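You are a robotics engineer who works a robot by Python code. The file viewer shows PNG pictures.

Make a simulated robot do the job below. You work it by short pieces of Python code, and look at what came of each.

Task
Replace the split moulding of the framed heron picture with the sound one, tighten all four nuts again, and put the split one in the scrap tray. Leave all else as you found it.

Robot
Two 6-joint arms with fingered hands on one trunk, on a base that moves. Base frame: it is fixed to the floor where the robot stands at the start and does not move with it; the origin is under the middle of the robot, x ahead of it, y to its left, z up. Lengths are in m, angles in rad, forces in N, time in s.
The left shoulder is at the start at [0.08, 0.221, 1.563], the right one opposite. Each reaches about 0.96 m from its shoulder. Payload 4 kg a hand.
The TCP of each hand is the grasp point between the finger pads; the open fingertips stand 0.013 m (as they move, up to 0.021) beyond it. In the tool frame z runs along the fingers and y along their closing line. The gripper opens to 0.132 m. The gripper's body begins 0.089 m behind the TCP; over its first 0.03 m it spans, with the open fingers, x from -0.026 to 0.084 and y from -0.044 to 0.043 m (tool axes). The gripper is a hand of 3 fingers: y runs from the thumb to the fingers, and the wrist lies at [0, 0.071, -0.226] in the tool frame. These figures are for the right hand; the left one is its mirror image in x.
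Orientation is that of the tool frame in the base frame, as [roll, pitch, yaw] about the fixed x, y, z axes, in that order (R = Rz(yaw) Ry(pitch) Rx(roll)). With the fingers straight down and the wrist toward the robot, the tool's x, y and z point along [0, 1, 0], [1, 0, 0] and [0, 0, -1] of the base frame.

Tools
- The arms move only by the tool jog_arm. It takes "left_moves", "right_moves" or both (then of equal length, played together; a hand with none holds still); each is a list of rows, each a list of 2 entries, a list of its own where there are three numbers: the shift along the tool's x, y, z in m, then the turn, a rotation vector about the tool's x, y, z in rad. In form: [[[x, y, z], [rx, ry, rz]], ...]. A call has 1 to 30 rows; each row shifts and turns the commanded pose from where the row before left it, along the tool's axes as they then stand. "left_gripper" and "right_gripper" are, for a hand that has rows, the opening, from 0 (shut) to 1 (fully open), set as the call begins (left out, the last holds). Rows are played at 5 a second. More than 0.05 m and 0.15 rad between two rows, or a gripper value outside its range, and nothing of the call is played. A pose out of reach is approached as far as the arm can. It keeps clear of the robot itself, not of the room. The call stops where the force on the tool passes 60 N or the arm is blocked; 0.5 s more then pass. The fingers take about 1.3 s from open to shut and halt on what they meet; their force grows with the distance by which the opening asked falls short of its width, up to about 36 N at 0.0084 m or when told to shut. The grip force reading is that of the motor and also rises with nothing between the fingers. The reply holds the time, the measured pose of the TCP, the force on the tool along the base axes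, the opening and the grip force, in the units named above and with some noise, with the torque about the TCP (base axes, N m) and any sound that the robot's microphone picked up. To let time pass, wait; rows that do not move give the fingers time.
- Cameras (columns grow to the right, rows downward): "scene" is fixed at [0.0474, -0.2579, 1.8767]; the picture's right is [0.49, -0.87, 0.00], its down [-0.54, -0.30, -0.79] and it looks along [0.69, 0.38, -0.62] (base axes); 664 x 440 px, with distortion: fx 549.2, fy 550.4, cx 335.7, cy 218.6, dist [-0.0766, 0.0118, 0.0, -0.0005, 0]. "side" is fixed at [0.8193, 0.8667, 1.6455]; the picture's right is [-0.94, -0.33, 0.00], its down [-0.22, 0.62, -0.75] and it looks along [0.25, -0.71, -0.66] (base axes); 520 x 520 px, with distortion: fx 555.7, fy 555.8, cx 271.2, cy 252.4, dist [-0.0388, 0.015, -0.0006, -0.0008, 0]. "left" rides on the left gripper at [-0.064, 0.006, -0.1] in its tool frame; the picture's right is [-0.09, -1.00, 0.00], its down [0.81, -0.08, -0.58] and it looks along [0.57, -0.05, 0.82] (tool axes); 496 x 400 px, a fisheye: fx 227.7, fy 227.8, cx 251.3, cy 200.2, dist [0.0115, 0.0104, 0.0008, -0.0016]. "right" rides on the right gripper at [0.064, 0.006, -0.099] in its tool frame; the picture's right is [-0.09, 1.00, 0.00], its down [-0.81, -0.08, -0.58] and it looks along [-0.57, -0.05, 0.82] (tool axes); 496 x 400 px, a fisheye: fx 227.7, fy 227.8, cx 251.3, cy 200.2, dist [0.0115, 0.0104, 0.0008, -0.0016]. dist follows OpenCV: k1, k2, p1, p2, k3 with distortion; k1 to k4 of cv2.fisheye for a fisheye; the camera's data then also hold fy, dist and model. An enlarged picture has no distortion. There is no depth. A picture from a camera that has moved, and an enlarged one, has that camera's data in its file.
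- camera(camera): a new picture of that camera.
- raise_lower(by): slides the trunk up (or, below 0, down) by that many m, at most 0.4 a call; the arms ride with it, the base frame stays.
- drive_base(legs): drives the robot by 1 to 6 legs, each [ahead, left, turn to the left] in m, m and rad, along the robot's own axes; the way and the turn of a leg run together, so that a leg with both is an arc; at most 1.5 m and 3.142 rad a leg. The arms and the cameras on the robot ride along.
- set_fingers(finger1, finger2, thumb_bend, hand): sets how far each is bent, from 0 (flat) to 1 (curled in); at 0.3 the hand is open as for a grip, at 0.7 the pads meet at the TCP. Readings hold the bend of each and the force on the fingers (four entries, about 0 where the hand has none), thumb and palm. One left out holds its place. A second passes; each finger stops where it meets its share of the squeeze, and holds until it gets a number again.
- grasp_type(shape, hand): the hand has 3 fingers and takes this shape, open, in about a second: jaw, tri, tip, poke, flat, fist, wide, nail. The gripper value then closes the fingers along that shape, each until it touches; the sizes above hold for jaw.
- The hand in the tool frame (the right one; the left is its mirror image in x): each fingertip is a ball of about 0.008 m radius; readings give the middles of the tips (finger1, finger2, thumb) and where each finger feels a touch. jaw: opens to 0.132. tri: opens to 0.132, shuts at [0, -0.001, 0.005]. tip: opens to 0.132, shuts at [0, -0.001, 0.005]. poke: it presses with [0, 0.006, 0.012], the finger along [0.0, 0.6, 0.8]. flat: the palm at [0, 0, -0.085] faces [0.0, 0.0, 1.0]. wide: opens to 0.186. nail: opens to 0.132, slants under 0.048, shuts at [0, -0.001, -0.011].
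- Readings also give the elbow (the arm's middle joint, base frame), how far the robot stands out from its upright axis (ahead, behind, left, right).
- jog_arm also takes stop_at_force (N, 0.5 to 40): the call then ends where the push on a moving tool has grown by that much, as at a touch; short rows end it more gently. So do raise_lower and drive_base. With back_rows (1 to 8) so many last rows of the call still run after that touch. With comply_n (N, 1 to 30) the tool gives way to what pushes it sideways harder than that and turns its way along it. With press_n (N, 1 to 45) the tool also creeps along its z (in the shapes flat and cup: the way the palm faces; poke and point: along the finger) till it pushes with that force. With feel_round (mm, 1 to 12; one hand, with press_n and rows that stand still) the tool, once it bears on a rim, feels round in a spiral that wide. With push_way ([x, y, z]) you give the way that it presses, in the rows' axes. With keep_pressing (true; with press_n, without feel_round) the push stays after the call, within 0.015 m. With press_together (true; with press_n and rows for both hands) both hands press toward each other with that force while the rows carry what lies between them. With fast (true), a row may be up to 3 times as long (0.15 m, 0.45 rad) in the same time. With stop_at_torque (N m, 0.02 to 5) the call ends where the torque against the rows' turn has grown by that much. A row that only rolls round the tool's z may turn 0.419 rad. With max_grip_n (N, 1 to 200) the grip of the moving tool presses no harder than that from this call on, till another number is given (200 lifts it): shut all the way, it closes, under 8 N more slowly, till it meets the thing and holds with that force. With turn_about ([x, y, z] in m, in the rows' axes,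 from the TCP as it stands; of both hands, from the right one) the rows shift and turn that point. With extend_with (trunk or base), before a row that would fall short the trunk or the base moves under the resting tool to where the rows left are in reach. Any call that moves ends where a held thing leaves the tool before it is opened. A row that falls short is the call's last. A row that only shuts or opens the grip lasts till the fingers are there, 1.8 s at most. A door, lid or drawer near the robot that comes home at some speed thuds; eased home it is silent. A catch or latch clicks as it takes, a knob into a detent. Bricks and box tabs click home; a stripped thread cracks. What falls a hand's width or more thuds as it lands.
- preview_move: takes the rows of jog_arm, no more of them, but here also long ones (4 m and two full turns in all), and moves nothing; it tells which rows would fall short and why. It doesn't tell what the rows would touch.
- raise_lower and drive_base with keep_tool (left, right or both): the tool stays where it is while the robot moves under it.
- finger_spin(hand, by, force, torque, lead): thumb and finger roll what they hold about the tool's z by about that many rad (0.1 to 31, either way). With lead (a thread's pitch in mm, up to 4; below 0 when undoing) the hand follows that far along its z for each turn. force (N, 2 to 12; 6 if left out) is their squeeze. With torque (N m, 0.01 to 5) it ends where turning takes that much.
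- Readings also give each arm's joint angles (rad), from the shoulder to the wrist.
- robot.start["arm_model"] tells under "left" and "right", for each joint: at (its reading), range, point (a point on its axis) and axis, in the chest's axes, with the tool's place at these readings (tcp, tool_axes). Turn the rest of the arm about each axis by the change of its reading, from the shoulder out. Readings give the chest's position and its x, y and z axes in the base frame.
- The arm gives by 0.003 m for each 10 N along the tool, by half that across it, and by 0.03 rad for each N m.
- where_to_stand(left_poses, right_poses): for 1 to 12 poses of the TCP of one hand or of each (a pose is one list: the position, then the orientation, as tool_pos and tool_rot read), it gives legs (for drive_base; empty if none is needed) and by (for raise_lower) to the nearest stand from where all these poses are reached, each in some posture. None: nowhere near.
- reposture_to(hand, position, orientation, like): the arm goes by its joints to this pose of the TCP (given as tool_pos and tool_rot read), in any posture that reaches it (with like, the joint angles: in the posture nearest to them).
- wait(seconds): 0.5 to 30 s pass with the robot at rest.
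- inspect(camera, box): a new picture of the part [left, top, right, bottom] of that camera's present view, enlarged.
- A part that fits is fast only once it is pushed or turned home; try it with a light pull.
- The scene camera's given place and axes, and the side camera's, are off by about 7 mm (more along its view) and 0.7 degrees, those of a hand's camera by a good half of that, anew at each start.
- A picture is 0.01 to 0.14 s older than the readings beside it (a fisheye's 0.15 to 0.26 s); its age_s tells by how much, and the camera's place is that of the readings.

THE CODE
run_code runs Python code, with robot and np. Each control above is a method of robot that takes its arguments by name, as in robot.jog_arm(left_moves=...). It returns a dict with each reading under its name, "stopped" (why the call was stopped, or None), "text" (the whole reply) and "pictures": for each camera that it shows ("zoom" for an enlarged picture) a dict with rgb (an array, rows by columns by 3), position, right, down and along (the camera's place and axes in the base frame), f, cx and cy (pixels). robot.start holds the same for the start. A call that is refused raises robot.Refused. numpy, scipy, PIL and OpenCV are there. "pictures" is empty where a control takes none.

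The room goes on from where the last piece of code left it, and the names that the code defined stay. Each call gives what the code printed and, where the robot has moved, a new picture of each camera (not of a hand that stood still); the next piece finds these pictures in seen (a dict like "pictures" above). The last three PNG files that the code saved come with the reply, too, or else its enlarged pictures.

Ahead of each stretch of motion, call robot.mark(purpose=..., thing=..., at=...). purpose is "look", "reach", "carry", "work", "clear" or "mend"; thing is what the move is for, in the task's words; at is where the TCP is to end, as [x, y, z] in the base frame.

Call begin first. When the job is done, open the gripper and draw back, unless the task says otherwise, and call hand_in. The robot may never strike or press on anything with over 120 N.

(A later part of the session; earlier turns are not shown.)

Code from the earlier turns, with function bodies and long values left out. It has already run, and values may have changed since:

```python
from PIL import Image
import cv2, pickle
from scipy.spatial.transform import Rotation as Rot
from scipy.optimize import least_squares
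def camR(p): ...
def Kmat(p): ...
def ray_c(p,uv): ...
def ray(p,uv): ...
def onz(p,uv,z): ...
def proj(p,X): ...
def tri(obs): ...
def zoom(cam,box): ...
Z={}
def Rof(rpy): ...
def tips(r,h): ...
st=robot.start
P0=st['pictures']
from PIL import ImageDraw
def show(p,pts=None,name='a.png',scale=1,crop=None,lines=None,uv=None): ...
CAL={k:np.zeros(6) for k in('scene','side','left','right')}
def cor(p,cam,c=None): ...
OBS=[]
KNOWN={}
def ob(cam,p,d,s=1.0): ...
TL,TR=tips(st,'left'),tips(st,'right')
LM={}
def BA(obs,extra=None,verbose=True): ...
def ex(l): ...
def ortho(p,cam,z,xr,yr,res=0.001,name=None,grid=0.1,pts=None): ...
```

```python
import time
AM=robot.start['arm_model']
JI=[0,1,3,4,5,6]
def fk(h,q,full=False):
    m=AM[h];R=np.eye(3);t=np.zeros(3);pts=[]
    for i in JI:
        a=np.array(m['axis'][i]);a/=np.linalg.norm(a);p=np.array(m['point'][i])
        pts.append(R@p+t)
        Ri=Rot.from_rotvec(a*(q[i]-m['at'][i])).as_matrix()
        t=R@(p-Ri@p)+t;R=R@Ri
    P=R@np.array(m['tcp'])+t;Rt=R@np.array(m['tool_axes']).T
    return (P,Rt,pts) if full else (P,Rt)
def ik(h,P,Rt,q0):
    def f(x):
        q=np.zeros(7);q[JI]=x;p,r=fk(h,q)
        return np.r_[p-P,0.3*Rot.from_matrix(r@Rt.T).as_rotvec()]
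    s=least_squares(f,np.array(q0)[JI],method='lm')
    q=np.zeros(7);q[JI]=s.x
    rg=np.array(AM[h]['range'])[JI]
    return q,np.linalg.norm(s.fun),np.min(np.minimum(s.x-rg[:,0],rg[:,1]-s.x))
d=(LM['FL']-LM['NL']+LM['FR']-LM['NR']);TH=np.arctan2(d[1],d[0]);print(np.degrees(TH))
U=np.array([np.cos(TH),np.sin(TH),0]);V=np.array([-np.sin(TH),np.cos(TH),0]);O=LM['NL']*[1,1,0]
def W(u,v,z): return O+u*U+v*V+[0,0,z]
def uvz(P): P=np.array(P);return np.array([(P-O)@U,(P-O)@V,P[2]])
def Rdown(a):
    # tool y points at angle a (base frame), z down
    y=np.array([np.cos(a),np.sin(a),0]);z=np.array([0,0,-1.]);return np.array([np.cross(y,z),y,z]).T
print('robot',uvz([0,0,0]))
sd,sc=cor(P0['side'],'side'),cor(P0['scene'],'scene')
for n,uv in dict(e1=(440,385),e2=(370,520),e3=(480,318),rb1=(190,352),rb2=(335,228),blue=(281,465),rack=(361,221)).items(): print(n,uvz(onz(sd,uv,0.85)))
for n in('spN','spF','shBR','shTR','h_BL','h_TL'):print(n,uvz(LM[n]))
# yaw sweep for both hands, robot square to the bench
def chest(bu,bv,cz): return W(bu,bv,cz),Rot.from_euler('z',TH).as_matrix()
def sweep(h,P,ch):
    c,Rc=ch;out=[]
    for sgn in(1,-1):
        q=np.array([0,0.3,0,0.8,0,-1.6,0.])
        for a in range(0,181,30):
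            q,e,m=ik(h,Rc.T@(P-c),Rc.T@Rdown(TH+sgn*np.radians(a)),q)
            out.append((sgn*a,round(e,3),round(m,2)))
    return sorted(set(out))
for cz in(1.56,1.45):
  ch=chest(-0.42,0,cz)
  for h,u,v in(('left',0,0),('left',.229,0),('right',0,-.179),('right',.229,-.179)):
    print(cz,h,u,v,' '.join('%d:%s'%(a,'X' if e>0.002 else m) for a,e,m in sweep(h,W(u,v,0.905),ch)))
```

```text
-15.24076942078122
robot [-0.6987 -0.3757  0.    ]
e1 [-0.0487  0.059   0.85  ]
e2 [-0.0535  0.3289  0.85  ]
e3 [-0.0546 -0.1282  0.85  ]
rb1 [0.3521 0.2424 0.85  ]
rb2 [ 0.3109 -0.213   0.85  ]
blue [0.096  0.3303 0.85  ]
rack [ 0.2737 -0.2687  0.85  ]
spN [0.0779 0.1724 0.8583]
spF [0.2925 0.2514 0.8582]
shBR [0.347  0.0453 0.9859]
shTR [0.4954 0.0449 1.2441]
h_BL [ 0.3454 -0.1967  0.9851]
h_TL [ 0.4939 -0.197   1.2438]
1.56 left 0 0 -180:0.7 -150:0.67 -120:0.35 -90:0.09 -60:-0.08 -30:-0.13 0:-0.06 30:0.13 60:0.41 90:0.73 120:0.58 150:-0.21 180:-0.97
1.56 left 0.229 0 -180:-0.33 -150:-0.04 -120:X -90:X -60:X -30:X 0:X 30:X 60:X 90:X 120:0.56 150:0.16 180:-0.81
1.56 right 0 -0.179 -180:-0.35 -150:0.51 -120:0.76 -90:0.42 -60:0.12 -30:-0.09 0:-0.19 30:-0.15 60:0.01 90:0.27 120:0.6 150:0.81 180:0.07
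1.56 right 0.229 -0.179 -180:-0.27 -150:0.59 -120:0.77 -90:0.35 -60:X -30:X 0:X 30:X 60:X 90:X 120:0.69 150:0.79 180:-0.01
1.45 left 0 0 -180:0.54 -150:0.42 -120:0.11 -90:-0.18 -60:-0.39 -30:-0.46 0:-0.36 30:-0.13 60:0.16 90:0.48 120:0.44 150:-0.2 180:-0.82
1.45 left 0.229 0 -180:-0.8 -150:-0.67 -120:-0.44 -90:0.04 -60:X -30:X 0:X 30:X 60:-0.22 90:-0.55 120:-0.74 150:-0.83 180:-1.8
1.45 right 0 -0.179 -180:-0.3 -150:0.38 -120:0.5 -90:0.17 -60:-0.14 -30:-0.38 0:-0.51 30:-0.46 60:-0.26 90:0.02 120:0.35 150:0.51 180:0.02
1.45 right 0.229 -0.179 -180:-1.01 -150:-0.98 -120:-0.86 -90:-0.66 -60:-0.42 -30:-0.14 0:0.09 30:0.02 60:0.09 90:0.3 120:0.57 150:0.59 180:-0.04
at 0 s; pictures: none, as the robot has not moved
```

```python
S=cor(Z['side_frame'],'side')
print('rack',uvz(onz(S,(184,30),0.852)),uvz(onz(S,(519,149),0.852)),'seam/riser',uvz(onz(S,(122,49),0.85)))
Z['side_NL']=zoom('side',[395,290,475,370]);q=cor(Z['side_NL'],'side')
print('nut',[uvz(onz(q,uv,0.9147)) for uv in[(202,232),(297,238),(250,233),(247,199),(255,270)]])
print('plate',[uvz(onz(q,uv,0.902)) for uv in[(151,281),(276,337),(330,250),(205,197)]])
print('mould',[uvz(onz(q,uv,0.894)) for uv in[(276,365),(139,298),(197,206)]])
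print('box bottom',[uvz(onz(q,uv,0.85)) for uv in[(235,423),(0,313)]])
r=cor(P0['right'],'right')
for z in(0.1,0.2,0.3): print('base',z,[onz(r,uv,z)[:2] for uv in[(110,16),(142,35),(155,90),(140,125),(80,138)]])
def orthoUV(p,cam,z,ur,vr,res=0.001,name=None,grid=0.05,pts=None):
    q=cor(p,cam)
    us=np.arange(ur[1],ur[0],-res);vs=np.arange(vr[1],vr[0],-res)
    A,B=np.meshgrid(us,vs,indexing='ij')
    P=O+A.reshape(-1,1)*U+B.reshape(-1,1)*V+[0,0,z]
    uv=proj(q,P).reshape(len(us),len(vs),2).astype(np.float32)
    ok=((P-q['position'])@q['along']>0).reshape(len(us),len(vs))
    im=cv2.remap(np.ascontiguousarray(p['rgb']).astype(np.uint8),uv[...,0],uv[...,1],cv2.INTER_CUBIC);im[~ok]=0
    I=Image.fromarray(im);d=ImageDraw.Draw(I)
    if grid:
        for x in np.arange(np.ceil(ur[0]/grid)*grid,ur[1],grid):
            d.line([0,(ur[1]-x)/res,I.width,(ur[1]-x)/res],fill=(0,200,200));d.text((2,(ur[1]-x)/res),'%.3f'%x,fill=(255,255,0))
        for y in np.arange(np.ceil(vr[0]/grid)*grid,vr[1],grid):
            d.line([(vr[1]-y)/res,0,(vr[1]-y)/res,I.height],fill=(0,200,200));d.text(((vr[1]-y)/res+2,2),'%.3f'%y,fill=(255,255,0))
    if pts is not None:
        for P_ in pts:
            a=uvz(P_);x,y=(vr[1]-a[1])/res,(ur[1]-a[0])/res
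            d.line([x-5,y,x+5,y],fill=(0,255,0));d.line([x,y-5,x,y+5],fill=(0,255,0))
    if name: I.save(name)
    return I
orthoUV(P0['side'],'side',0.85,(-0.1,0.4),(-0.5,0.5),0.001,'a.png')
orthoUV(P0['right'],'right',0.85,(-0.1,0.4),(-0.6,0.0),0.001,'b.png')
orthoUV(P0['scene'],'scene',1.01,(0.25,0.6),(0.4,1.0),0.001,'c.png')
```

```text
rack [ 0.3079 -0.3355  0.852 ] [-0.0049 -0.34    0.852 ] seam/riser [ 0.3427 -0.2802  0.85  ]
nut [array([0.0105, 0.0066, 0.9147]), array([-0.0114, -0.0056,  0.9147]), array([-0.0003, -0.0002,  0.9147]), array([ 0.005 , -0.0113,  0.9147]), array([-0.0064,  0.0113,  0.9147])]
plate [array([0.0176, 0.0189, 0.902 ]), array([-0.0176,  0.0185,  0.902 ]), array([-0.0183, -0.0183,  0.902 ]), array([ 0.0173, -0.0175,  0.902 ])]
mould [array([-0.02  ,  0.0205,  0.894 ]), array([0.0195, 0.0193, 0.894 ]), array([ 0.0195, -0.0206,  0.894 ])]
box bottom [array([-0.0116,  0.0078,  0.85  ]), array([0.0592, 0.0081, 0.85  ])]
base 0.1 [array([0.0539, 0.278 ]), array([0.1931, 0.1393]), array([ 0.2051, -0.1178]), array([ 0.0879, -0.2635]), array([-0.3072, -0.2518])]
base 0.2 [array([0.1127, 0.244 ]), array([0.2378, 0.1194]), array([ 0.2486, -0.1116]), array([ 0.1433, -0.2425]), array([-0.2117, -0.232 ])]
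base 0.3 [array([0.1716, 0.21  ]), array([0.2825, 0.0995]), array([ 0.292 , -0.1053]), array([ 0.1987, -0.2214]), array([-0.1161, -0.2121])]
at 0 s; pictures: a.png, b.png, c.png
```

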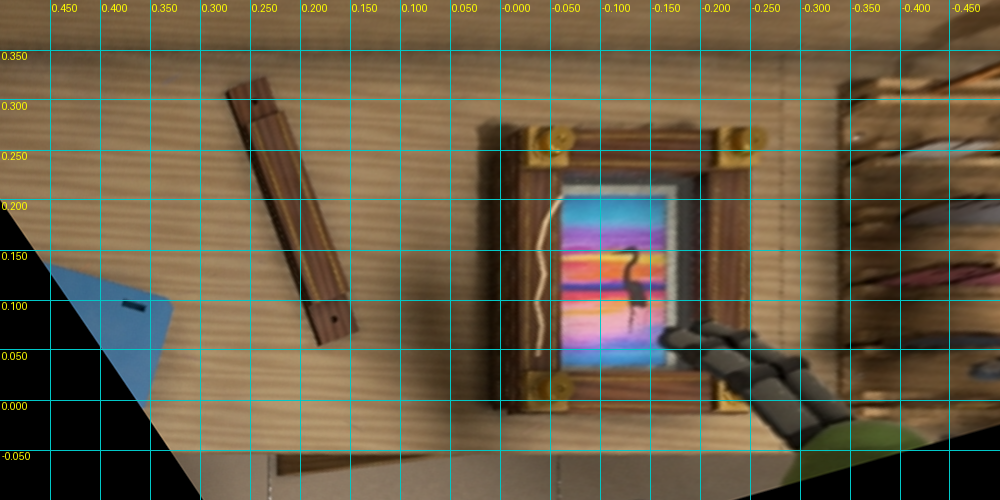

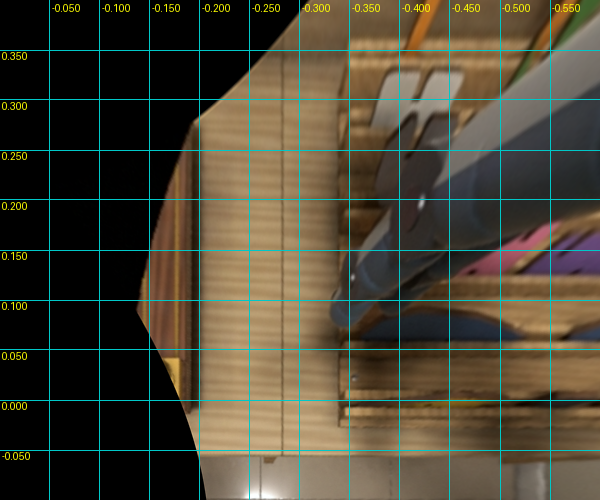

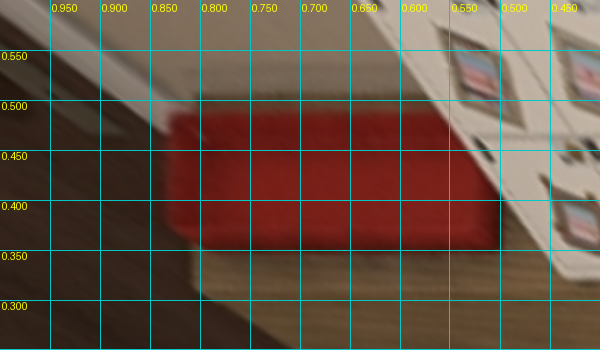

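```python
poses=[('left',0,0,.915,110),('left',.229,0,.915,110),('left',.1145,0,.893,90),('left',.1145,0,.96,90),('left',.185,.212,.864,110),('left',.1145,.085,.864,90),('left',0.0,.2,.864,110),
('right',0,-.179,.915,120),('right',.229,-.179,.915,120),('right',0,-.0893,.893,180),('right',.229,-.0893,.893,180),('right',.195,-.265,.864,90),('right',.195,-.265,.96,90),('right',0,-.265,.864,120)]
def ik2(h,P,a,ch):
    c,Rc=ch;q=np.array([0,0.3,0,0.9,0,-1.6,0.])
    for aa in np.linspace(0,a,5): q,e,m=ik(h,Rc.T@(P-c),Rc.T@Rdown(TH+np.radians(aa)),q)
    return q,e,m
for bu in(-0.42,-0.39):
  for cz in(1.5635,1.52):
    out=[]
    for h,u,v,z,a in poses:
        q,e,m=ik2(h,W(u,v,z),a,chest(bu,-0.03,cz));out.append('X' if e>0.001 else '%.2f/%.1f'%(m,q[3]))
    print(bu,cz,' '.join(out))
def pose(P,R): return list(map(float,P))+list(map(float,Rot.from_matrix(R).as_euler('xyz')))
print(robot.where_to_stand(left_poses=[pose(W(u,v,z),Rdown(TH+np.radians(a))) for h,u,v,z,a in poses if h=='left'],right_poses=[pose(W(u,v,z),Rdown(TH+np.radians(a))) for h,u,v,z,a in poses if h=='right'])['text'])
```

```text
-0.42 1.5635 0.86/1.6 0.59/0.6 0.74/1.1 0.57/1.3 -0.31/-0.3 0.68/1.0 0.65/1.5 0.53/1.7 -0.33/-0.3 0.56/1.6 -0.40/-0.4 0.18/0.2 0.42/1.0 0.81/1.5
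-0.42 1.52 0.78/1.8 0.85/0.9 0.63/1.3 0.47/1.5 0.70/1.0 0.57/1.2 0.55/1.6 0.43/1.8 -0.56/-0.5 0.50/1.8 0.30/1.0 0.58/0.8 0.32/1.2 0.71/1.7
-0.39 1.5635 0.82/1.7 0.83/0.9 0.72/1.2 0.56/1.5 -0.52/-0.5 0.66/1.2 0.63/1.6 0.51/1.7 -0.54/-0.5 0.63/1.7 -0.58/-0.5 -0.32/-0.3 0.38/1.2 0.80/1.6
-0.39 1.52 0.72/1.8 -0.68/-0.6 0.61/1.4 0.46/1.6 0.65/1.1 0.55/1.3 0.54/1.7 0.41/1.9 0.64/1.1 0.56/1.8 0.30/1.2 0.51/1.0 0.28/1.3 0.71/1.8
legs: [[0.525, 0.225, 0.0]]
by: -0.1
at 0 s; pictures: scene, side
```

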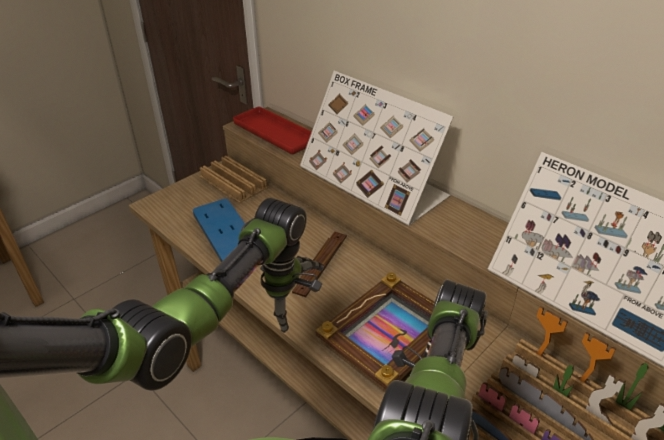

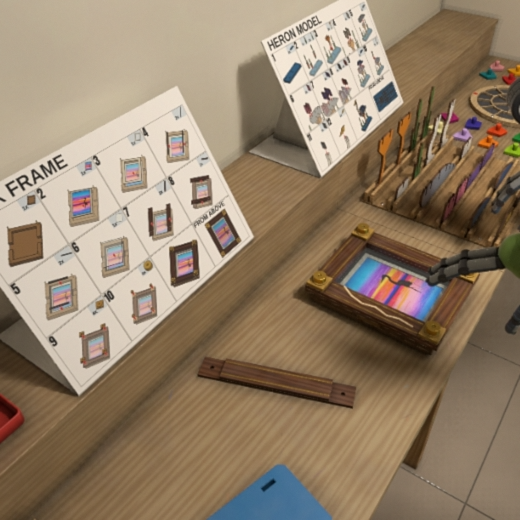

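```python
from scipy.spatial.transform import Slerp
LAST=dict(robot.start)
def upd(r):
    global LAST
    if 'left_tool_pos' in r: LAST=r
    return r
def cur(h): return np.array(LAST[h+'_tool_pos'],float),Rof(LAST[h+'_tool_rot'])
def RA(a): return Rdown(TH+np.radians(a))
def dense(ps,rad=0.04):
    # ps: list of (P,R); corners are rounded
    P=[np.array(p,float) for p,_ in ps];sl=Slerp(np.arange(len(ps)),Rot.from_matrix([r for _,r in ps]))
    pts=[(P[0],0.)]
    def lin(a,ta,b,tb):
        for s in np.linspace(0,1,40)[1:]: pts.append((a+(b-a)*s,ta+(tb-ta)*s))
    a,ta=P[0],0.
    for i in range(1,len(P)-1):
        l0,l1=np.linalg.norm(P[i]-P[i-1]),np.linalg.norm(P[i+1]-P[i])
        rr=rad[i-1] if hasattr(rad,'__len__') else rad
        f0,f1=min(.5,rr/max(l0,1e-9)),min(.5,rr/max(l1,1e-9))
        b,tb=P[i]+(P[i-1]-P[i])*f0,i-f0;c,tc=P[i]+(P[i+1]-P[i])*f1,i+f1
        lin(a,ta,b,tb)
        for s in np.linspace(0,1,30)[1:]: pts.append(((1-s)**2*b+2*s*(1-s)*P[i]+s*s*c,(1-s)**2*tb+2*s*(1-s)*i+s*s*tc))
        a,ta=c,tc
    lin(a,ta,P[-1],len(P)-1.)
    return np.array([p for p,_ in pts]),np.array([t for _,t in pts]),sl
def plan(h,ps,v=0.035,w=0.12,rad=0.04):
    P,T,sl=dense([cur(h)]+list(ps),rad);T=np.clip(T,0,len(ps));Rs=sl(T)
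    ds=np.maximum(np.linalg.norm(np.diff(P,axis=0),axis=1)/v,(Rs[:-1].inv()*Rs[1:]).magnitude()/w)+1e-9
    return P,T,sl,np.r_[0,np.cumsum(ds)]
def rows_of(pl,n,ramp=2):
    P,T,sl,s=pl
    k=np.arange(n)+.5;wgt=np.minimum(1,np.minimum(k,n-k)/ramp);ss=np.r_[0,np.cumsum(wgt)]/wgt.sum()*s[-1]
    Ps=np.array([np.interp(ss,s,P[:,i]) for i in range(3)]).T;Rs=sl(np.interp(ss,s,T)).as_matrix()
    return [[list(map(float,Rs[i].T@(Ps[i+1]-Ps[i]))),list(map(float,Rot.from_matrix(Rs[i].T@Rs[i+1]).as_rotvec()))] for i in range(n)]
ZR=[[0,0,0],[0,0,0]]
def mk(left=None,right=None,v=0.035,w=0.12,rad=0.04,n=None,ramp=2,still=0):
    pl={h:plan(h,ps,v,w,rad) for h,ps in(('left',left),('right',right)) if ps is not None}
    if n is None: n=max(1,int(np.ceil(max(p[3][-1] for p in pl.values())+(ramp if max(p[3][-1] for p in pl.values())>1 else 0))))
    return {h+'_moves':rows_of(p,n,ramp)+[ZR]*still for h,p in pl.items()}
def yawof(R): return (np.degrees(np.arctan2(R[1,1],R[0,1])-TH)+90)%360-90
def st_(r=None,hs=('left','right')):
    r=r or LAST
    print('t',r['clock'],'stopped',r['stopped'])
    for h in hs:
        R=Rof(r[h+'_tool_rot'])
        print(' ',h,'uvz',uvz(r[h+'_tool_pos']),'a %.2f'%yawof(R),'tilt',np.array([R[:,2]@U,R[:,2]@V]),'F',r[h+'_ft_force'],'T',r[h+'_ft_torque'],'w',r[h+'_width'],'g',r[h+'_grasp_force'])
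def go(left=None,right=None,v=0.035,w=0.12,rad=0.04,n=None,ramp=2,still=0,**kw):
    r=upd(robot.jog_arm(**mk(left,right,v,w,rad,n,ramp,still),**kw));st_(r,[h for h,p in(('left',left),('right',right)) if p is not None]);return r
def mark(p,t,at): robot.mark(purpose=p,thing=t,at=[float(x) for x in at])
BU,BV=-0.40,-0.03
Lp=[(np.array([.229-BU,0-BV,1.02]),Rdown(np.radians(110)))]
Rp=[(np.array([0.52,-0.135,0.99]),Rdown(np.radians(65))),(np.array([0-BU,-.179-BV,1.02]),Rdown(np.radians(120)))]
m=mk(Lp,Rp);print(len(m['left_moves']));print(robot.preview_move(**m)['text'])
print(robot.camera(camera='side').keys())
```

```text
20
right hand would fall short: row 2, 3, 4, 5, 6, 7, 8, 9, 10, 11, 12, 13, 14, 15, 16, 17, 19 (row 2: joint 5 at its end (1 is at the shoulder); short by 0.01 m and 0.087 rad; another posture of the arm reaches the last pose; with extend_with the robot looks for a place from which the rows are in reach)
left fingertips at the last pose, as now bent (base frame): [[0.613, 0.103, 1.015], [0.59, 0.095, 1.015], [0.653, -0.041, 1.016]]
right fingertips at the last pose, as now bent (base frame): [[0.349, -0.092, 1.016], [0.37, -0.08, 1.016], [0.434, -0.215, 1.017]]
dict_keys(['stopped', 'text', 'taken', 'pictures'])
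at 0 s; pictures: scene, side
```

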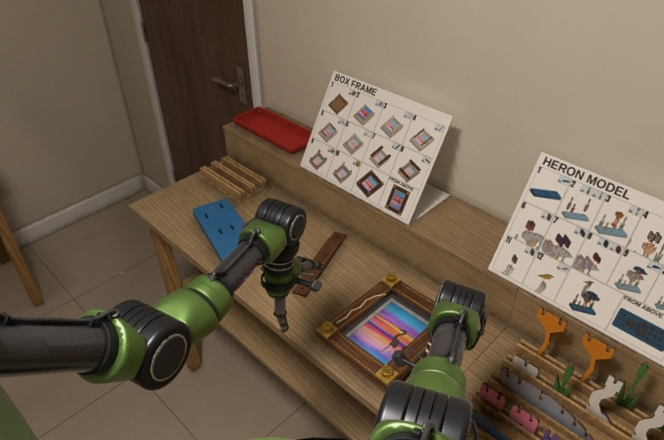

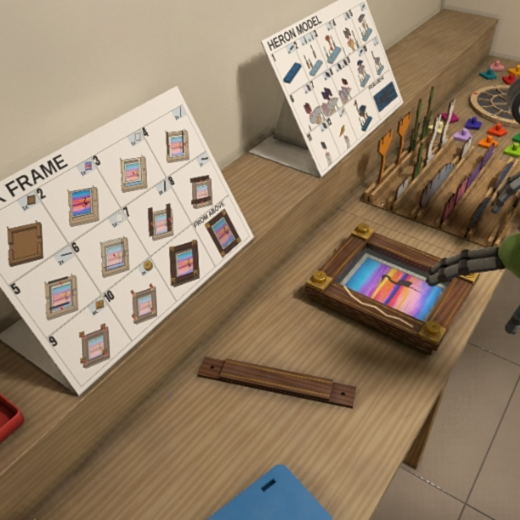

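```python
def tilt(R,ax,deg): return Rot.from_rotvec(np.array(ax,float)*np.radians(deg)).as_matrix()@R
Lp=[(np.array([0.54,0.12,1.02]),tilt(Rdown(np.radians(60)),[0,-1,0],14)),(np.array([0-BU,0-BV,1.01]),Rdown(np.radians(110)))]
Rp=[(np.array([0.63,-0.135,0.99]),tilt(Rdown(np.radians(50)),[0,-1,0],8)),(np.array([.229-BU,-.179-BV,1.01]),Rdown(np.radians(120)))]
m=mk(Lp,Rp,w=0.135);print(len(m['left_moves']));print(robot.preview_move(**m)['text'])
```

```text
18
right hand would fall short: row 3, 5, 7 (row 3: joint 5 at its end (1 is at the shoulder); short by 0.003 m and 0.14 rad; another posture of the arm reaches the last pose; with extend_with the robot looks for a place from which the rows are in reach)
left fingertips at the last pose, as now bent (base frame): [[0.384, 0.103, 1.005], [0.361, 0.095, 1.005], [0.424, -0.041, 1.005]]
right fingertips at the last pose, as now bent (base frame): [[0.578, -0.093, 1.006], [0.599, -0.081, 1.007], [0.663, -0.216, 1.008]]
at 0 s; pictures: scene, side
```

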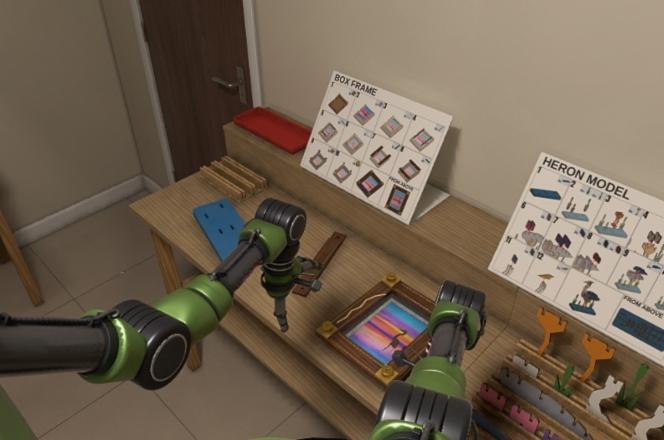

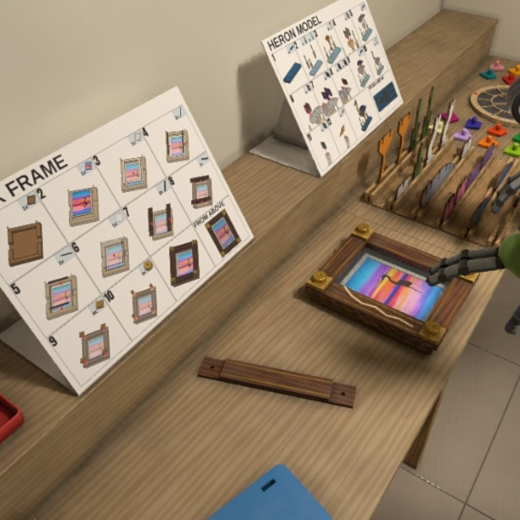

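```python
for a1,t1 in((25,12),(20,14),(35,18)):
    Rp=[(np.array([0.632,-0.13,0.992]),tilt(Rdown(np.radians(a1)),[0,-1,0],t1)),(np.array([.229-BU,-.179-BV,1.01]),Rdown(np.radians(120)))]
    m=mk(Lp,Rp,w=0.135);print(a1,t1,len(m['left_moves']),robot.preview_move(**m)['text'].split('\n')[0])
```

```text
25 12 18 right hand would fall short: row 2, 3, 4, 5 (row 2: joint 5 at its end (1 is at the shoulder); short by 0.004 m and 0.105 rad; another posture of the arm reaches the last pose; with extend_with the robot looks for a place from which the rows are in reach)
20 14 19 right hand would fall short: row 2, 3, 4, 5 (row 2: joint 5 at its end (1 is at the shoulder); short by 0.004 m and 0.105 rad; another posture of the arm reaches the last pose; with extend_with the robot looks for a place from which the rows are in reach)
35 18 19 right hand would fall short: row 2, 3, 4, 5, 6 (row 2: joint 5 at its end (1 is at the shoulder); short by 0.003 m and 0.105 rad; another posture of the arm reaches the last pose; with extend_with the robot looks for a place from which the rows are in reach)
at 0 s; pictures: scene, side
```

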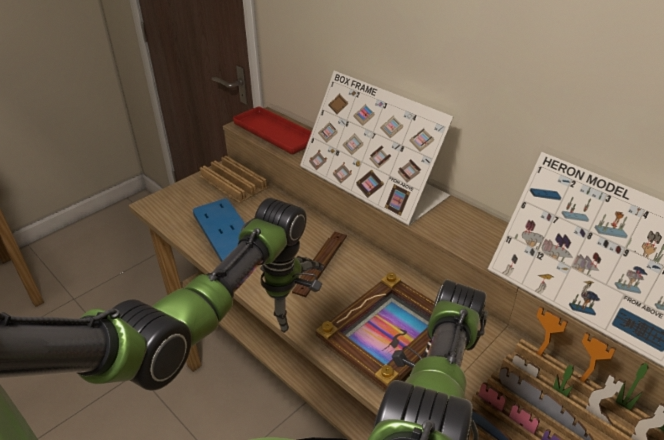

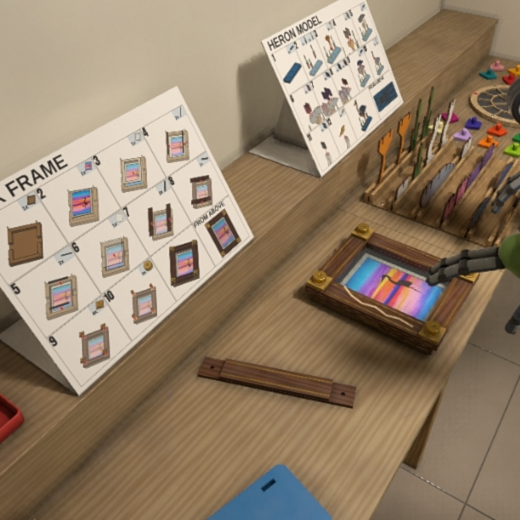

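```python
def along_path(h,rows):
    P,R=cur(h);c=np.array(LAST['chest position']);Rc=np.array(LAST['chest axes']).T;q=np.array(LAST[h+'_joint angles']);out=[]
    for s,t in rows:
        P=P+R@np.array(s);R=R@Rot.from_rotvec(t).as_matrix()
        q,e,m_=ik(h,Rc.T@(P-c),Rc.T@R,q);out.append(np.r_[q[JI],m_])
    return np.array(out)
Rp=[(np.array([0.632,-0.13,0.992]),tilt(Rdown(np.radians(25)),[0,-1,0],12)),(np.array([.229-BU,-.179-BV,1.01]),Rdown(np.radians(120)))]
m=mk(Lp,Rp,w=0.135)
print(along_path('right',m['right_moves']).round(2));print(along_path('left',m['left_moves']).round(2)[:,-1])
```

```text
[[-0.16  0.82  0.49  0.09 -1.98  0.14  0.02]
 [-0.17  0.75  0.63  0.02 -2.02  0.06 -0.02]
 [-0.19  0.68  0.77 -0.07 -2.04 -0.05 -0.03]
 [-0.2   0.62  0.9  -0.15 -2.04 -0.17 -0.03]
 [-0.21  0.58  0.97 -0.23 -2.02 -0.3  -0.02]
 [-0.22  0.58  0.98 -0.31 -2.01 -0.44 -0.  ]
 [-0.22  0.57  0.99 -0.38 -1.99 -0.58  0.02]
 [-0.23  0.56  1.01 -0.44 -1.96 -0.72  0.05]
 [-0.24  0.55  1.02 -0.5  -1.92 -0.85  0.09]
 [-0.24  0.54  1.05 -0.55 -1.88 -0.98  0.13]
 [-0.25  0.53  1.08 -0.59 -1.83 -1.11  0.17]
 [-0.25  0.51  1.1  -0.63 -1.78 -1.23  0.23]
 [-0.25  0.49  1.14 -0.66 -1.73 -1.36  0.28]
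 [-0.26  0.47  1.17 -0.67 -1.67 -1.48  0.34]
 [-0.26  0.45  1.2  -0.68 -1.61 -1.6   0.4 ]
 [-0.26  0.44  1.23 -0.68 -1.55 -1.73  0.46]
 [-0.25  0.42  1.26 -0.67 -1.5  -1.82  0.51]
 [-0.25  0.42  1.26 -0.67 -1.48 -1.85  0.52]]
[0.18 0.14 0.09 0.06 0.04 0.04 0.05 0.08 0.12 0.18 0.24 0.3  0.37 0.45 0.52 0.6  0.6  0.59]
at 0 s; pictures: none, as the robot has not moved
```

```python
Rp=[(np.array([0.675,-0.13,0.99]),tilt(Rdown(np.radians(35)),[0,-1,0],14)),(np.array([.229-BU,-.179-BV,1.01]),Rdown(np.radians(120)))]
m=mk(Lp,Rp,w=0.135)
print(along_path('right',m['right_moves']).round(2)[:,-1]);print(robot.preview_move(**m)['text'])
```

```text
[0.05 0.05 0.07 0.09 0.1  0.11 0.13 0.15 0.18 0.21 0.24 0.28 0.32 0.37 0.42 0.47 0.51 0.52]
every row is in reach
left fingertips at the last pose, as now bent (base frame): [[0.384, 0.103, 1.005], [0.361, 0.095, 1.005], [0.424, -0.041, 1.005]]
right fingertips at the last pose, as now bent (base frame): [[0.578, -0.093, 1.007], [0.599, -0.081, 1.007], [0.663, -0.216, 1.008]]
at 0 s; pictures: scene, side
```

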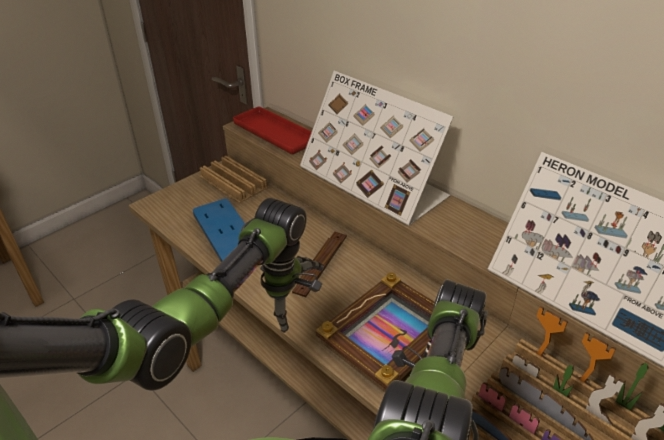

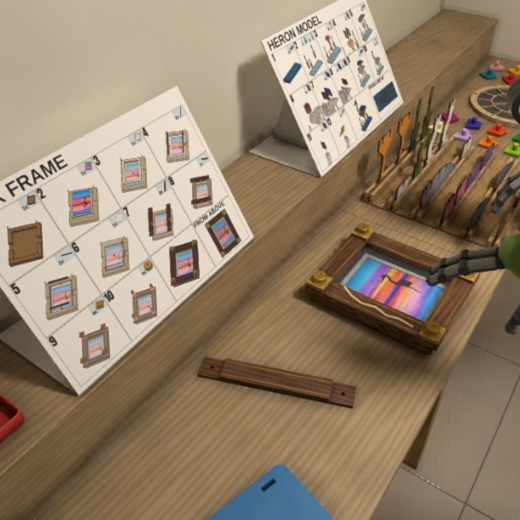

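```python
mark('reach','nuts',W(.229,-.179,1.01))
upd(robot.grasp_type(shape='tip',hand='left'));upd(robot.grasp_type(shape='tip',hand='right'))
r=go(Lp,Rp,w=0.135,left_gripper=0.33,right_gripper=0.33)
print(r['text'])
```

```text
t 6.7 stopped None
  left uvz [-0.3217 -0.2429  1.0085] a 125.21 tilt [0.0015 0.003 ] F [0.2, 0.2, 0.8] T [0.02, 0.04, -0.01] w 0.0433 g 0.0
  right uvz [-0.0563 -0.3584  1.0099] a 135.07 tilt [0.0003 0.004 ] F [-0.3, 0.4, 0.6] T [0.0, 0.04, -0.01] w 0.0444 g 0.0
clock: 6.7
left_tool_pos: [0.3987, 0.029, 1.0085]
left_tool_rot: [3.14, 0.003, -2.793]
left_ft_force: [0.2, 0.2, 0.8]
left_ft_torque: [0.02, 0.04, -0.01]
left_width: 0.0433
left_grasp_force: 0.0
left_shape: tip
left_bend: [0.57, 0.57, 0.57]
left_finger forces: [0.0, 0.0, 0.1, 0.0, 0.0, 0.1]
left_fingertips: [[-0.0119, 0.0302, 0.0054], [0.0123, 0.0293, 0.0047], [0.0004, -0.0306, 0.004]]
left_joint angles: [-0.408, -0.162, 0.0, 1.986, 0.497, -1.332, 2.33]
left_elbow: [0.0591, 0.2312, 1.1859]
right_tool_pos: [0.6244, -0.1522, 1.0099]
right_tool_rot: [3.139, 0.003, -2.621]
right_ft_force: [-0.3, 0.4, 0.6]
right_ft_torque: [0.0, 0.04, -0.01]
right_width: 0.0444
right_grasp_force: 0.0
right_shape: tip
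right_bend: [0.57, 0.57, 0.56]
right_finger forces: [0.0, 0.0, 0.0, 0.0, 0.0, 0.1]
right_fingertips: [[0.0116, 0.0293, 0.005], [-0.0117, 0.0297, 0.0047], [0.0003, -0.0313, 0.0039]]
right_joint angles: [-0.25, 0.394, 0.0, 1.304, -0.667, -1.496, -1.857]
right_elbow: [0.2528, -0.1776, 1.2317]
left joints allow a turn about the tool's z of: [1.047, -0.524]
right joints allow a turn about the tool's z of: [1.047, -1.047]
trunk travel left (down, up): [-0.816, 0.024]
robot x, y, heading: [-0.0002, 0.0033, -0.003]
stands out: [0.67, 0.29, 0.315, 0.308]
chest position: [0.0029, -0.0006, 1.5627]
chest axes: [[1.0, 0.0, -0.0022], [0.0, 1.0, -0.0001], [0.0022, 0.0001, 1.0]]
at 7 s; pictures: scene, right, left, side
```

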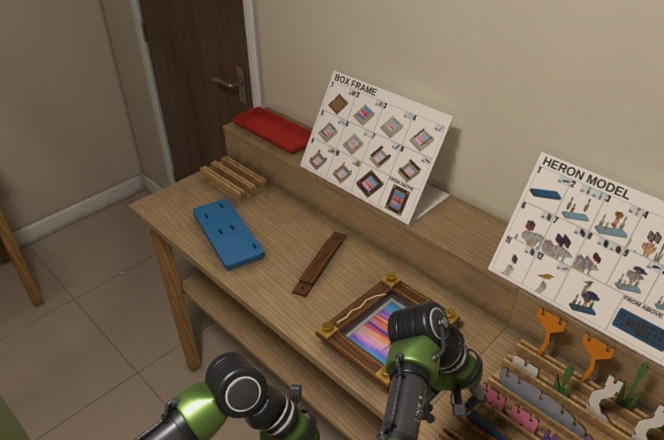

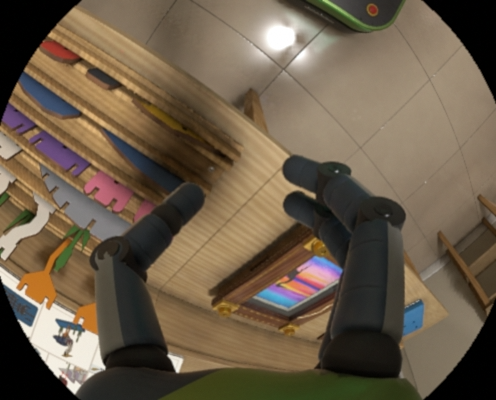

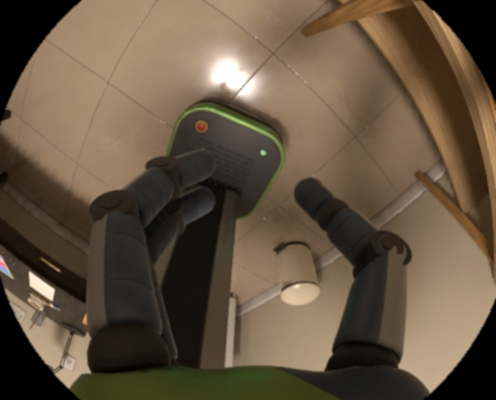

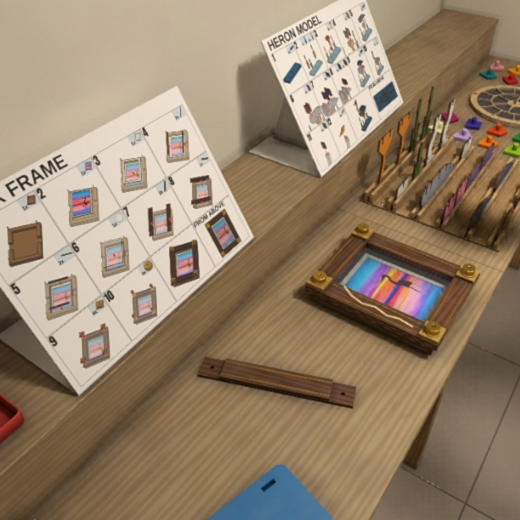

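```python
BOX={n:proj(cor(P0['side'],'side'),LM[n]-[0,0,0.012])[0] for n in('NL','FL','FR','NR')}
def zc(cam,c,hw): return zoom(cam,[c[0]-hw,c[1]-hw,c[0]+hw,c[1]+hw])
REF={n:zc('side',BOX[n],43) for n in BOX}
REF['side_all']=zoom('side',[290,200,500,370]);REF['scene']=seen['scene'];REF['side']=seen['side']
def tile(ims,name,cols=2):
    w=max(i.width for i in ims);h=max(i.height for i in ims);rows=(len(ims)+cols-1)//cols
    T=Image.new('RGB',(w*cols,h*rows))
    for k,i in enumerate(ims):T.paste(i,((k%cols)*w,(k//cols)*h))
    T.save(name)
tile([show(cor(REF[n],'side'),[LM[n]],None) for n in BOX],'a.png')
Z['r1']=zoom('right',[200,215,360,345]);show(cor(Z['r1'],'right'),[LM[n] for n in BOX],'b.png',scale=2)
Z['scene_tray2']=zoom('scene',[215,95,335,175]);show(Z['scene_tray2'],None,'c.png')
```

```text
at 7 s; pictures: a.png, b.png, c.png
```

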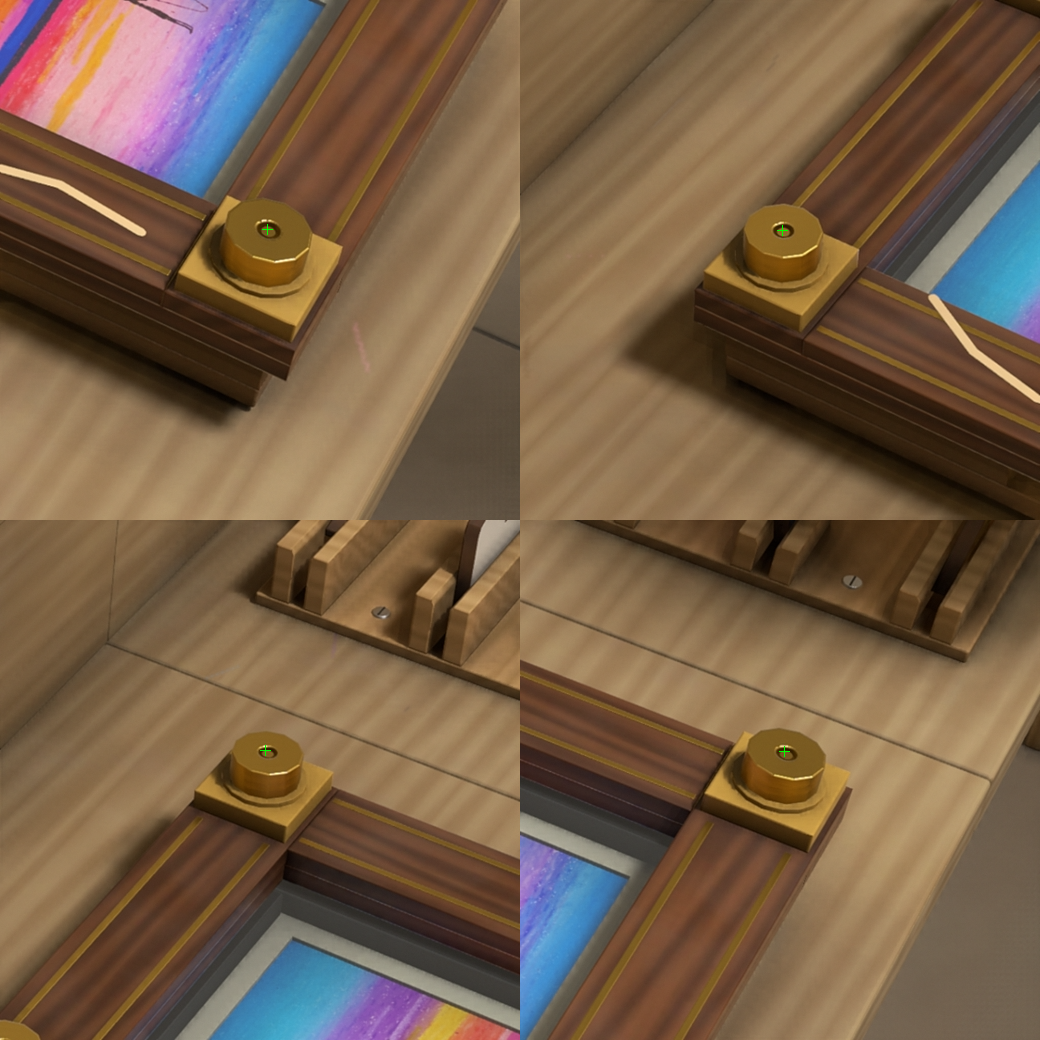

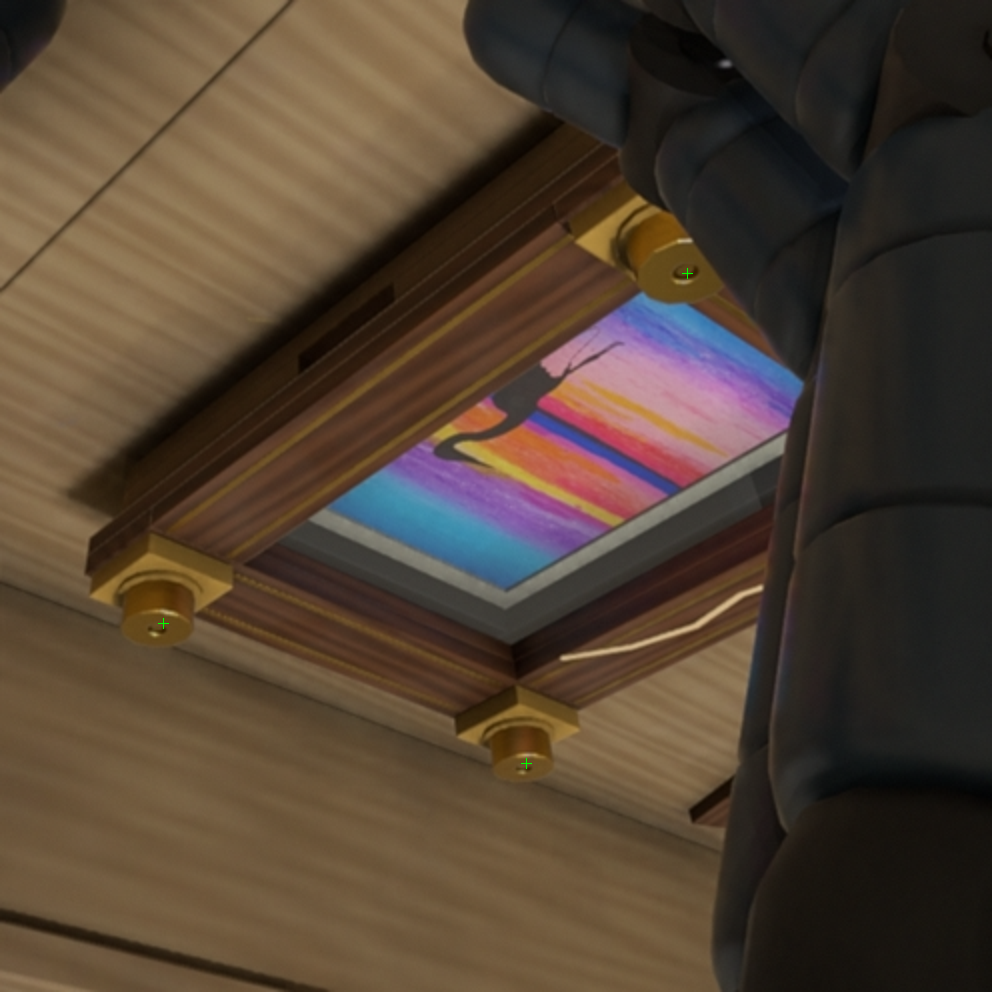

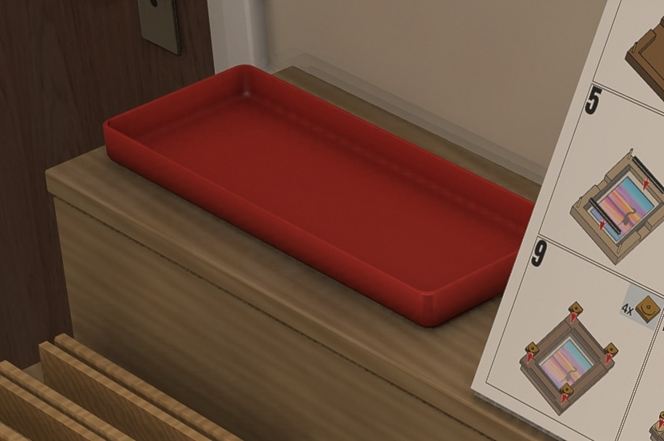

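```python
ob('right',Z['r1'],dict(NR=(342,136),FR=(78,313.5),FL=(261.5,384.5)),1)
for n,uv in dict(NL=(267,229.5),FL=(263,231),FR=(267,232.5),NR=(265.5,232.5)).items(): ob('side',REF[n],{n:uv},1.5)
def leg_to(x,y,th):
    x0,y0,t0=LAST['robot x, y, heading'];d=np.array([x-x0,y-y0]);d=np.array([[np.cos(t0),np.sin(t0)],[-np.sin(t0),np.cos(t0)]])@d;w=th-t0
    Vm=np.eye(2) if abs(w)<1e-6 else np.array([[np.sin(w),np.cos(w)-1],[1-np.cos(w),np.sin(w)]])/w
    return [*map(float,np.linalg.solve(Vm,d)),float(w)]
B=W(BU,BV,0);lg=leg_to(B[0],B[1],TH);print(B,lg)
mark('reach','nuts',W(.229,-.179,1.01))
r=upd(robot.drive_base(legs=[lg]));st_();print(r['robot x, y, heading'],r['chest position'])
```

```text
[0.3791 0.255  0.    ] [0.34308888418343575, 0.3011998520040136, -0.2630016069299014]
t 9.3 stopped None
  left uvz [-0.0047  0.0057  1.0079] a 110.37 tilt [-0.0002  0.0006] F [0.8, 0.3, -0.5] T [-0.02, 0.04, -0.03] w 0.0433 g 0.0
  right uvz [ 0.2237 -0.1746  1.0102] a 120.06 tilt [-0.0003  0.0005] F [0.3, -0.2, 0.0] T [-0.01, 0.0, 0.01] w 0.0444 g 0.0
[0.3758, 0.2596, -0.256] [0.3843, 0.259, 1.5634]
at 9 s; pictures: scene, right, left, side
```

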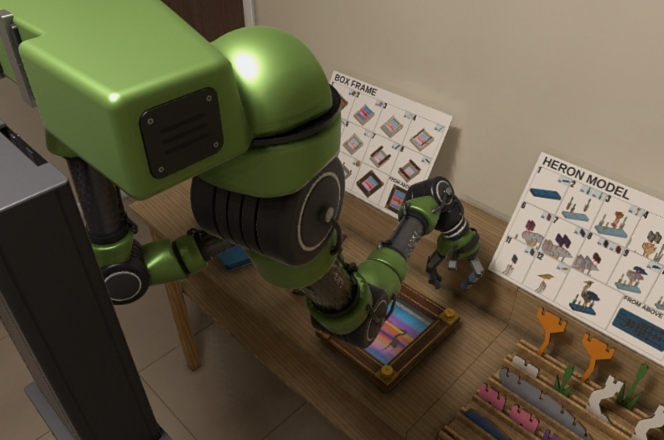

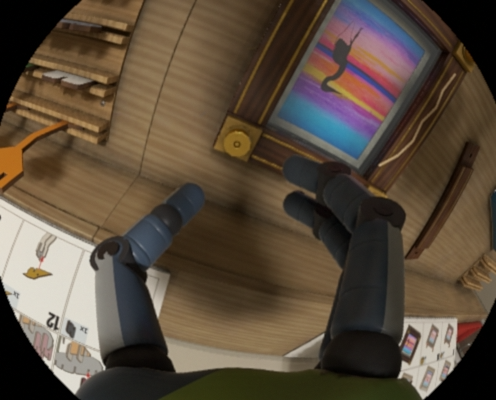

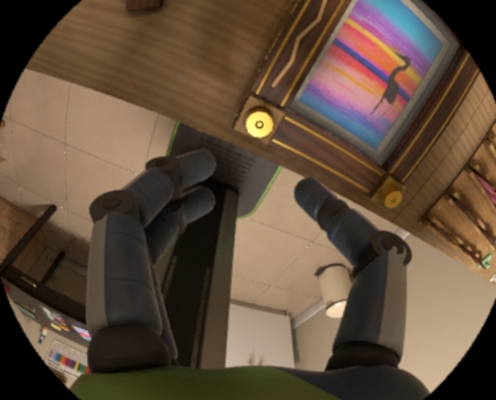

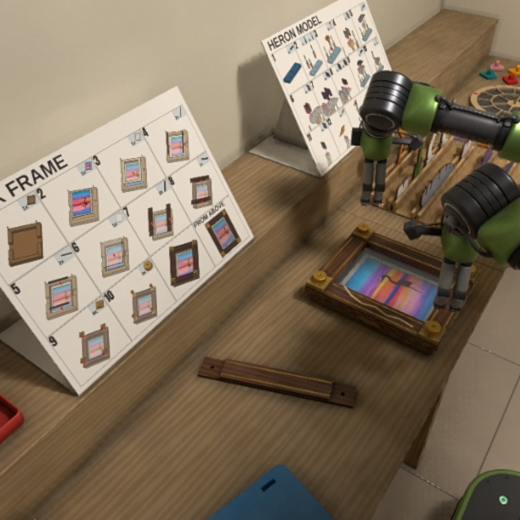

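```python
def look(cam,P,half=0.025):
    p=cor(robot.camera(camera=cam)['pictures'][cam],cam)
    c=proj(p,P)[0];hw=max(half/np.linalg.norm(P-p['position'])*p['f'],p['rgb'].shape[1]/14)
    H_,W_=p['rgb'].shape[:2]
    b=[max(0,c[0]-hw),max(0,c[1]-hw),min(W_,c[0]+hw),min(H_,c[1]+hw)]
    if b[2]-b[0]<20: b[0],b[2]=(0,30) if c[0]<W_/2 else (W_-30,W_)
    if b[3]-b[1]<20: b[1],b[3]=(0,30) if c[1]<H_/2 else (H_-30,H_)
    return zoom(cam,b)
def patch(p,cam,P,half=0.025,res=0.0001,circ=(),label='',gain=1.0):
    q=cor(p,cam);n=int(round(2*half/res));s=half-(np.arange(n))*res
    A,B=np.meshgrid(s,s,indexing='ij');X=np.array(P)+A.reshape(-1,1)*U+B.reshape(-1,1)*V
    uv=proj(q,X).reshape(n,n,2).astype(np.float32)
    im=cv2.remap(np.ascontiguousarray(p['rgb']).astype(np.uint8),uv[...,0],uv[...,1],cv2.INTER_CUBIC)
    im=np.clip(im.astype(float)*gain,0,255).astype(np.uint8)
    I=Image.fromarray(im);d=ImageDraw.Draw(I);c=half/res
    d.line([c-6,c,c+6,c],fill=(0,255,0));d.line([c,c-6,c,c+6],fill=(0,255,0))
    for r_ in circ:
        for a in np.arange(0,360,6): d.point([c+r_/res*np.cos(np.radians(a)),c+r_/res*np.sin(np.radians(a))],fill=(0,255,255))
    d.text((3,3),label,fill=(255,255,255))
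    return I
def patch_pt(P,px,half=0.025,res=0.0001): return np.array(P)+(half-px[1]*res)*U+(half-px[0]*res)*V
def patch_uv(p,cam,P,px,half=0.025,res=0.0001): return proj(cor(p,cam),patch_pt(P,px,half,res))[0]
VW=[('left','NL'),('left','NR'),('right','FR'),('right','NL')]
PZ=[look(c,LM[n]) for c,n in VW]
tile([patch(p,c,LM[n],circ=(0.0035,0.0125),label=c+' '+n) for p,(c,n) in zip(PZ,VW)],'a.png')
```

```text
at 9 s; pictures: a.png
```

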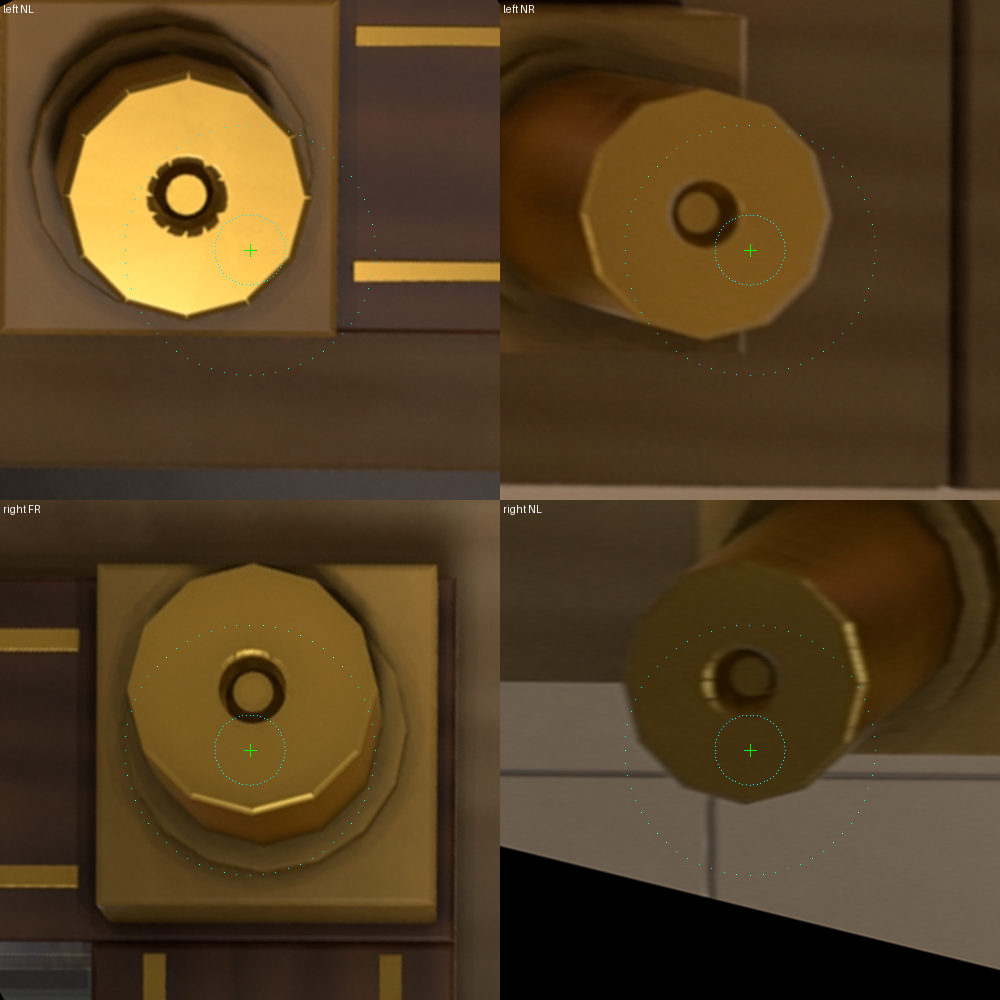

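```python
NPRE=len(OBS)
def addp(PZ,VW,pxs,s=0.8,base=None):
    for p,(c,n),px in zip(PZ,VW,pxs):
        if px is not None: ob(c,p,{n:patch_uv(p,c,LM[n] if base is None else base[n],px)},s)
addp(PZ,VW,[(188,196),(206,214),(253,688-500),(247,181)])
mark('reach','nuts',W(.224,-.175,0.97))
r=upd(robot.raise_lower(by=-0.04));st_();print(r['robot x, y, heading'],r['chest position'])
VW=[('left','NL'),('left','NR'),('right','FR'),('right','FL')]
PZ=[look(c,LM[n]) for c,n in VW]
tile([patch(p,c,LM[n],circ=(0.0035,0.0125),label=c+' '+n) for p,(c,n) in zip(PZ,VW)],'a.png')
```

```text
t 10.5 stopped None
  left uvz [-0.0062  0.0037  0.9681] a 110.43 tilt [0.0017 0.0013] F [-1.3, -0.2, 0.0] T [0.02, 0.0, 0.0] w 0.0433 g 0.0
  right uvz [ 0.2205 -0.1758  0.9719] a 120.29 tilt [-0.0001  0.0041] F [0.2, -0.1, -0.1] T [-0.02, 0.0, -0.03] w 0.0444 g 0.0
[0.3727, 0.2554, -0.256] [0.3779, 0.2561, 1.5234]
at 11 s; pictures: scene, right, left, side, a.png
```

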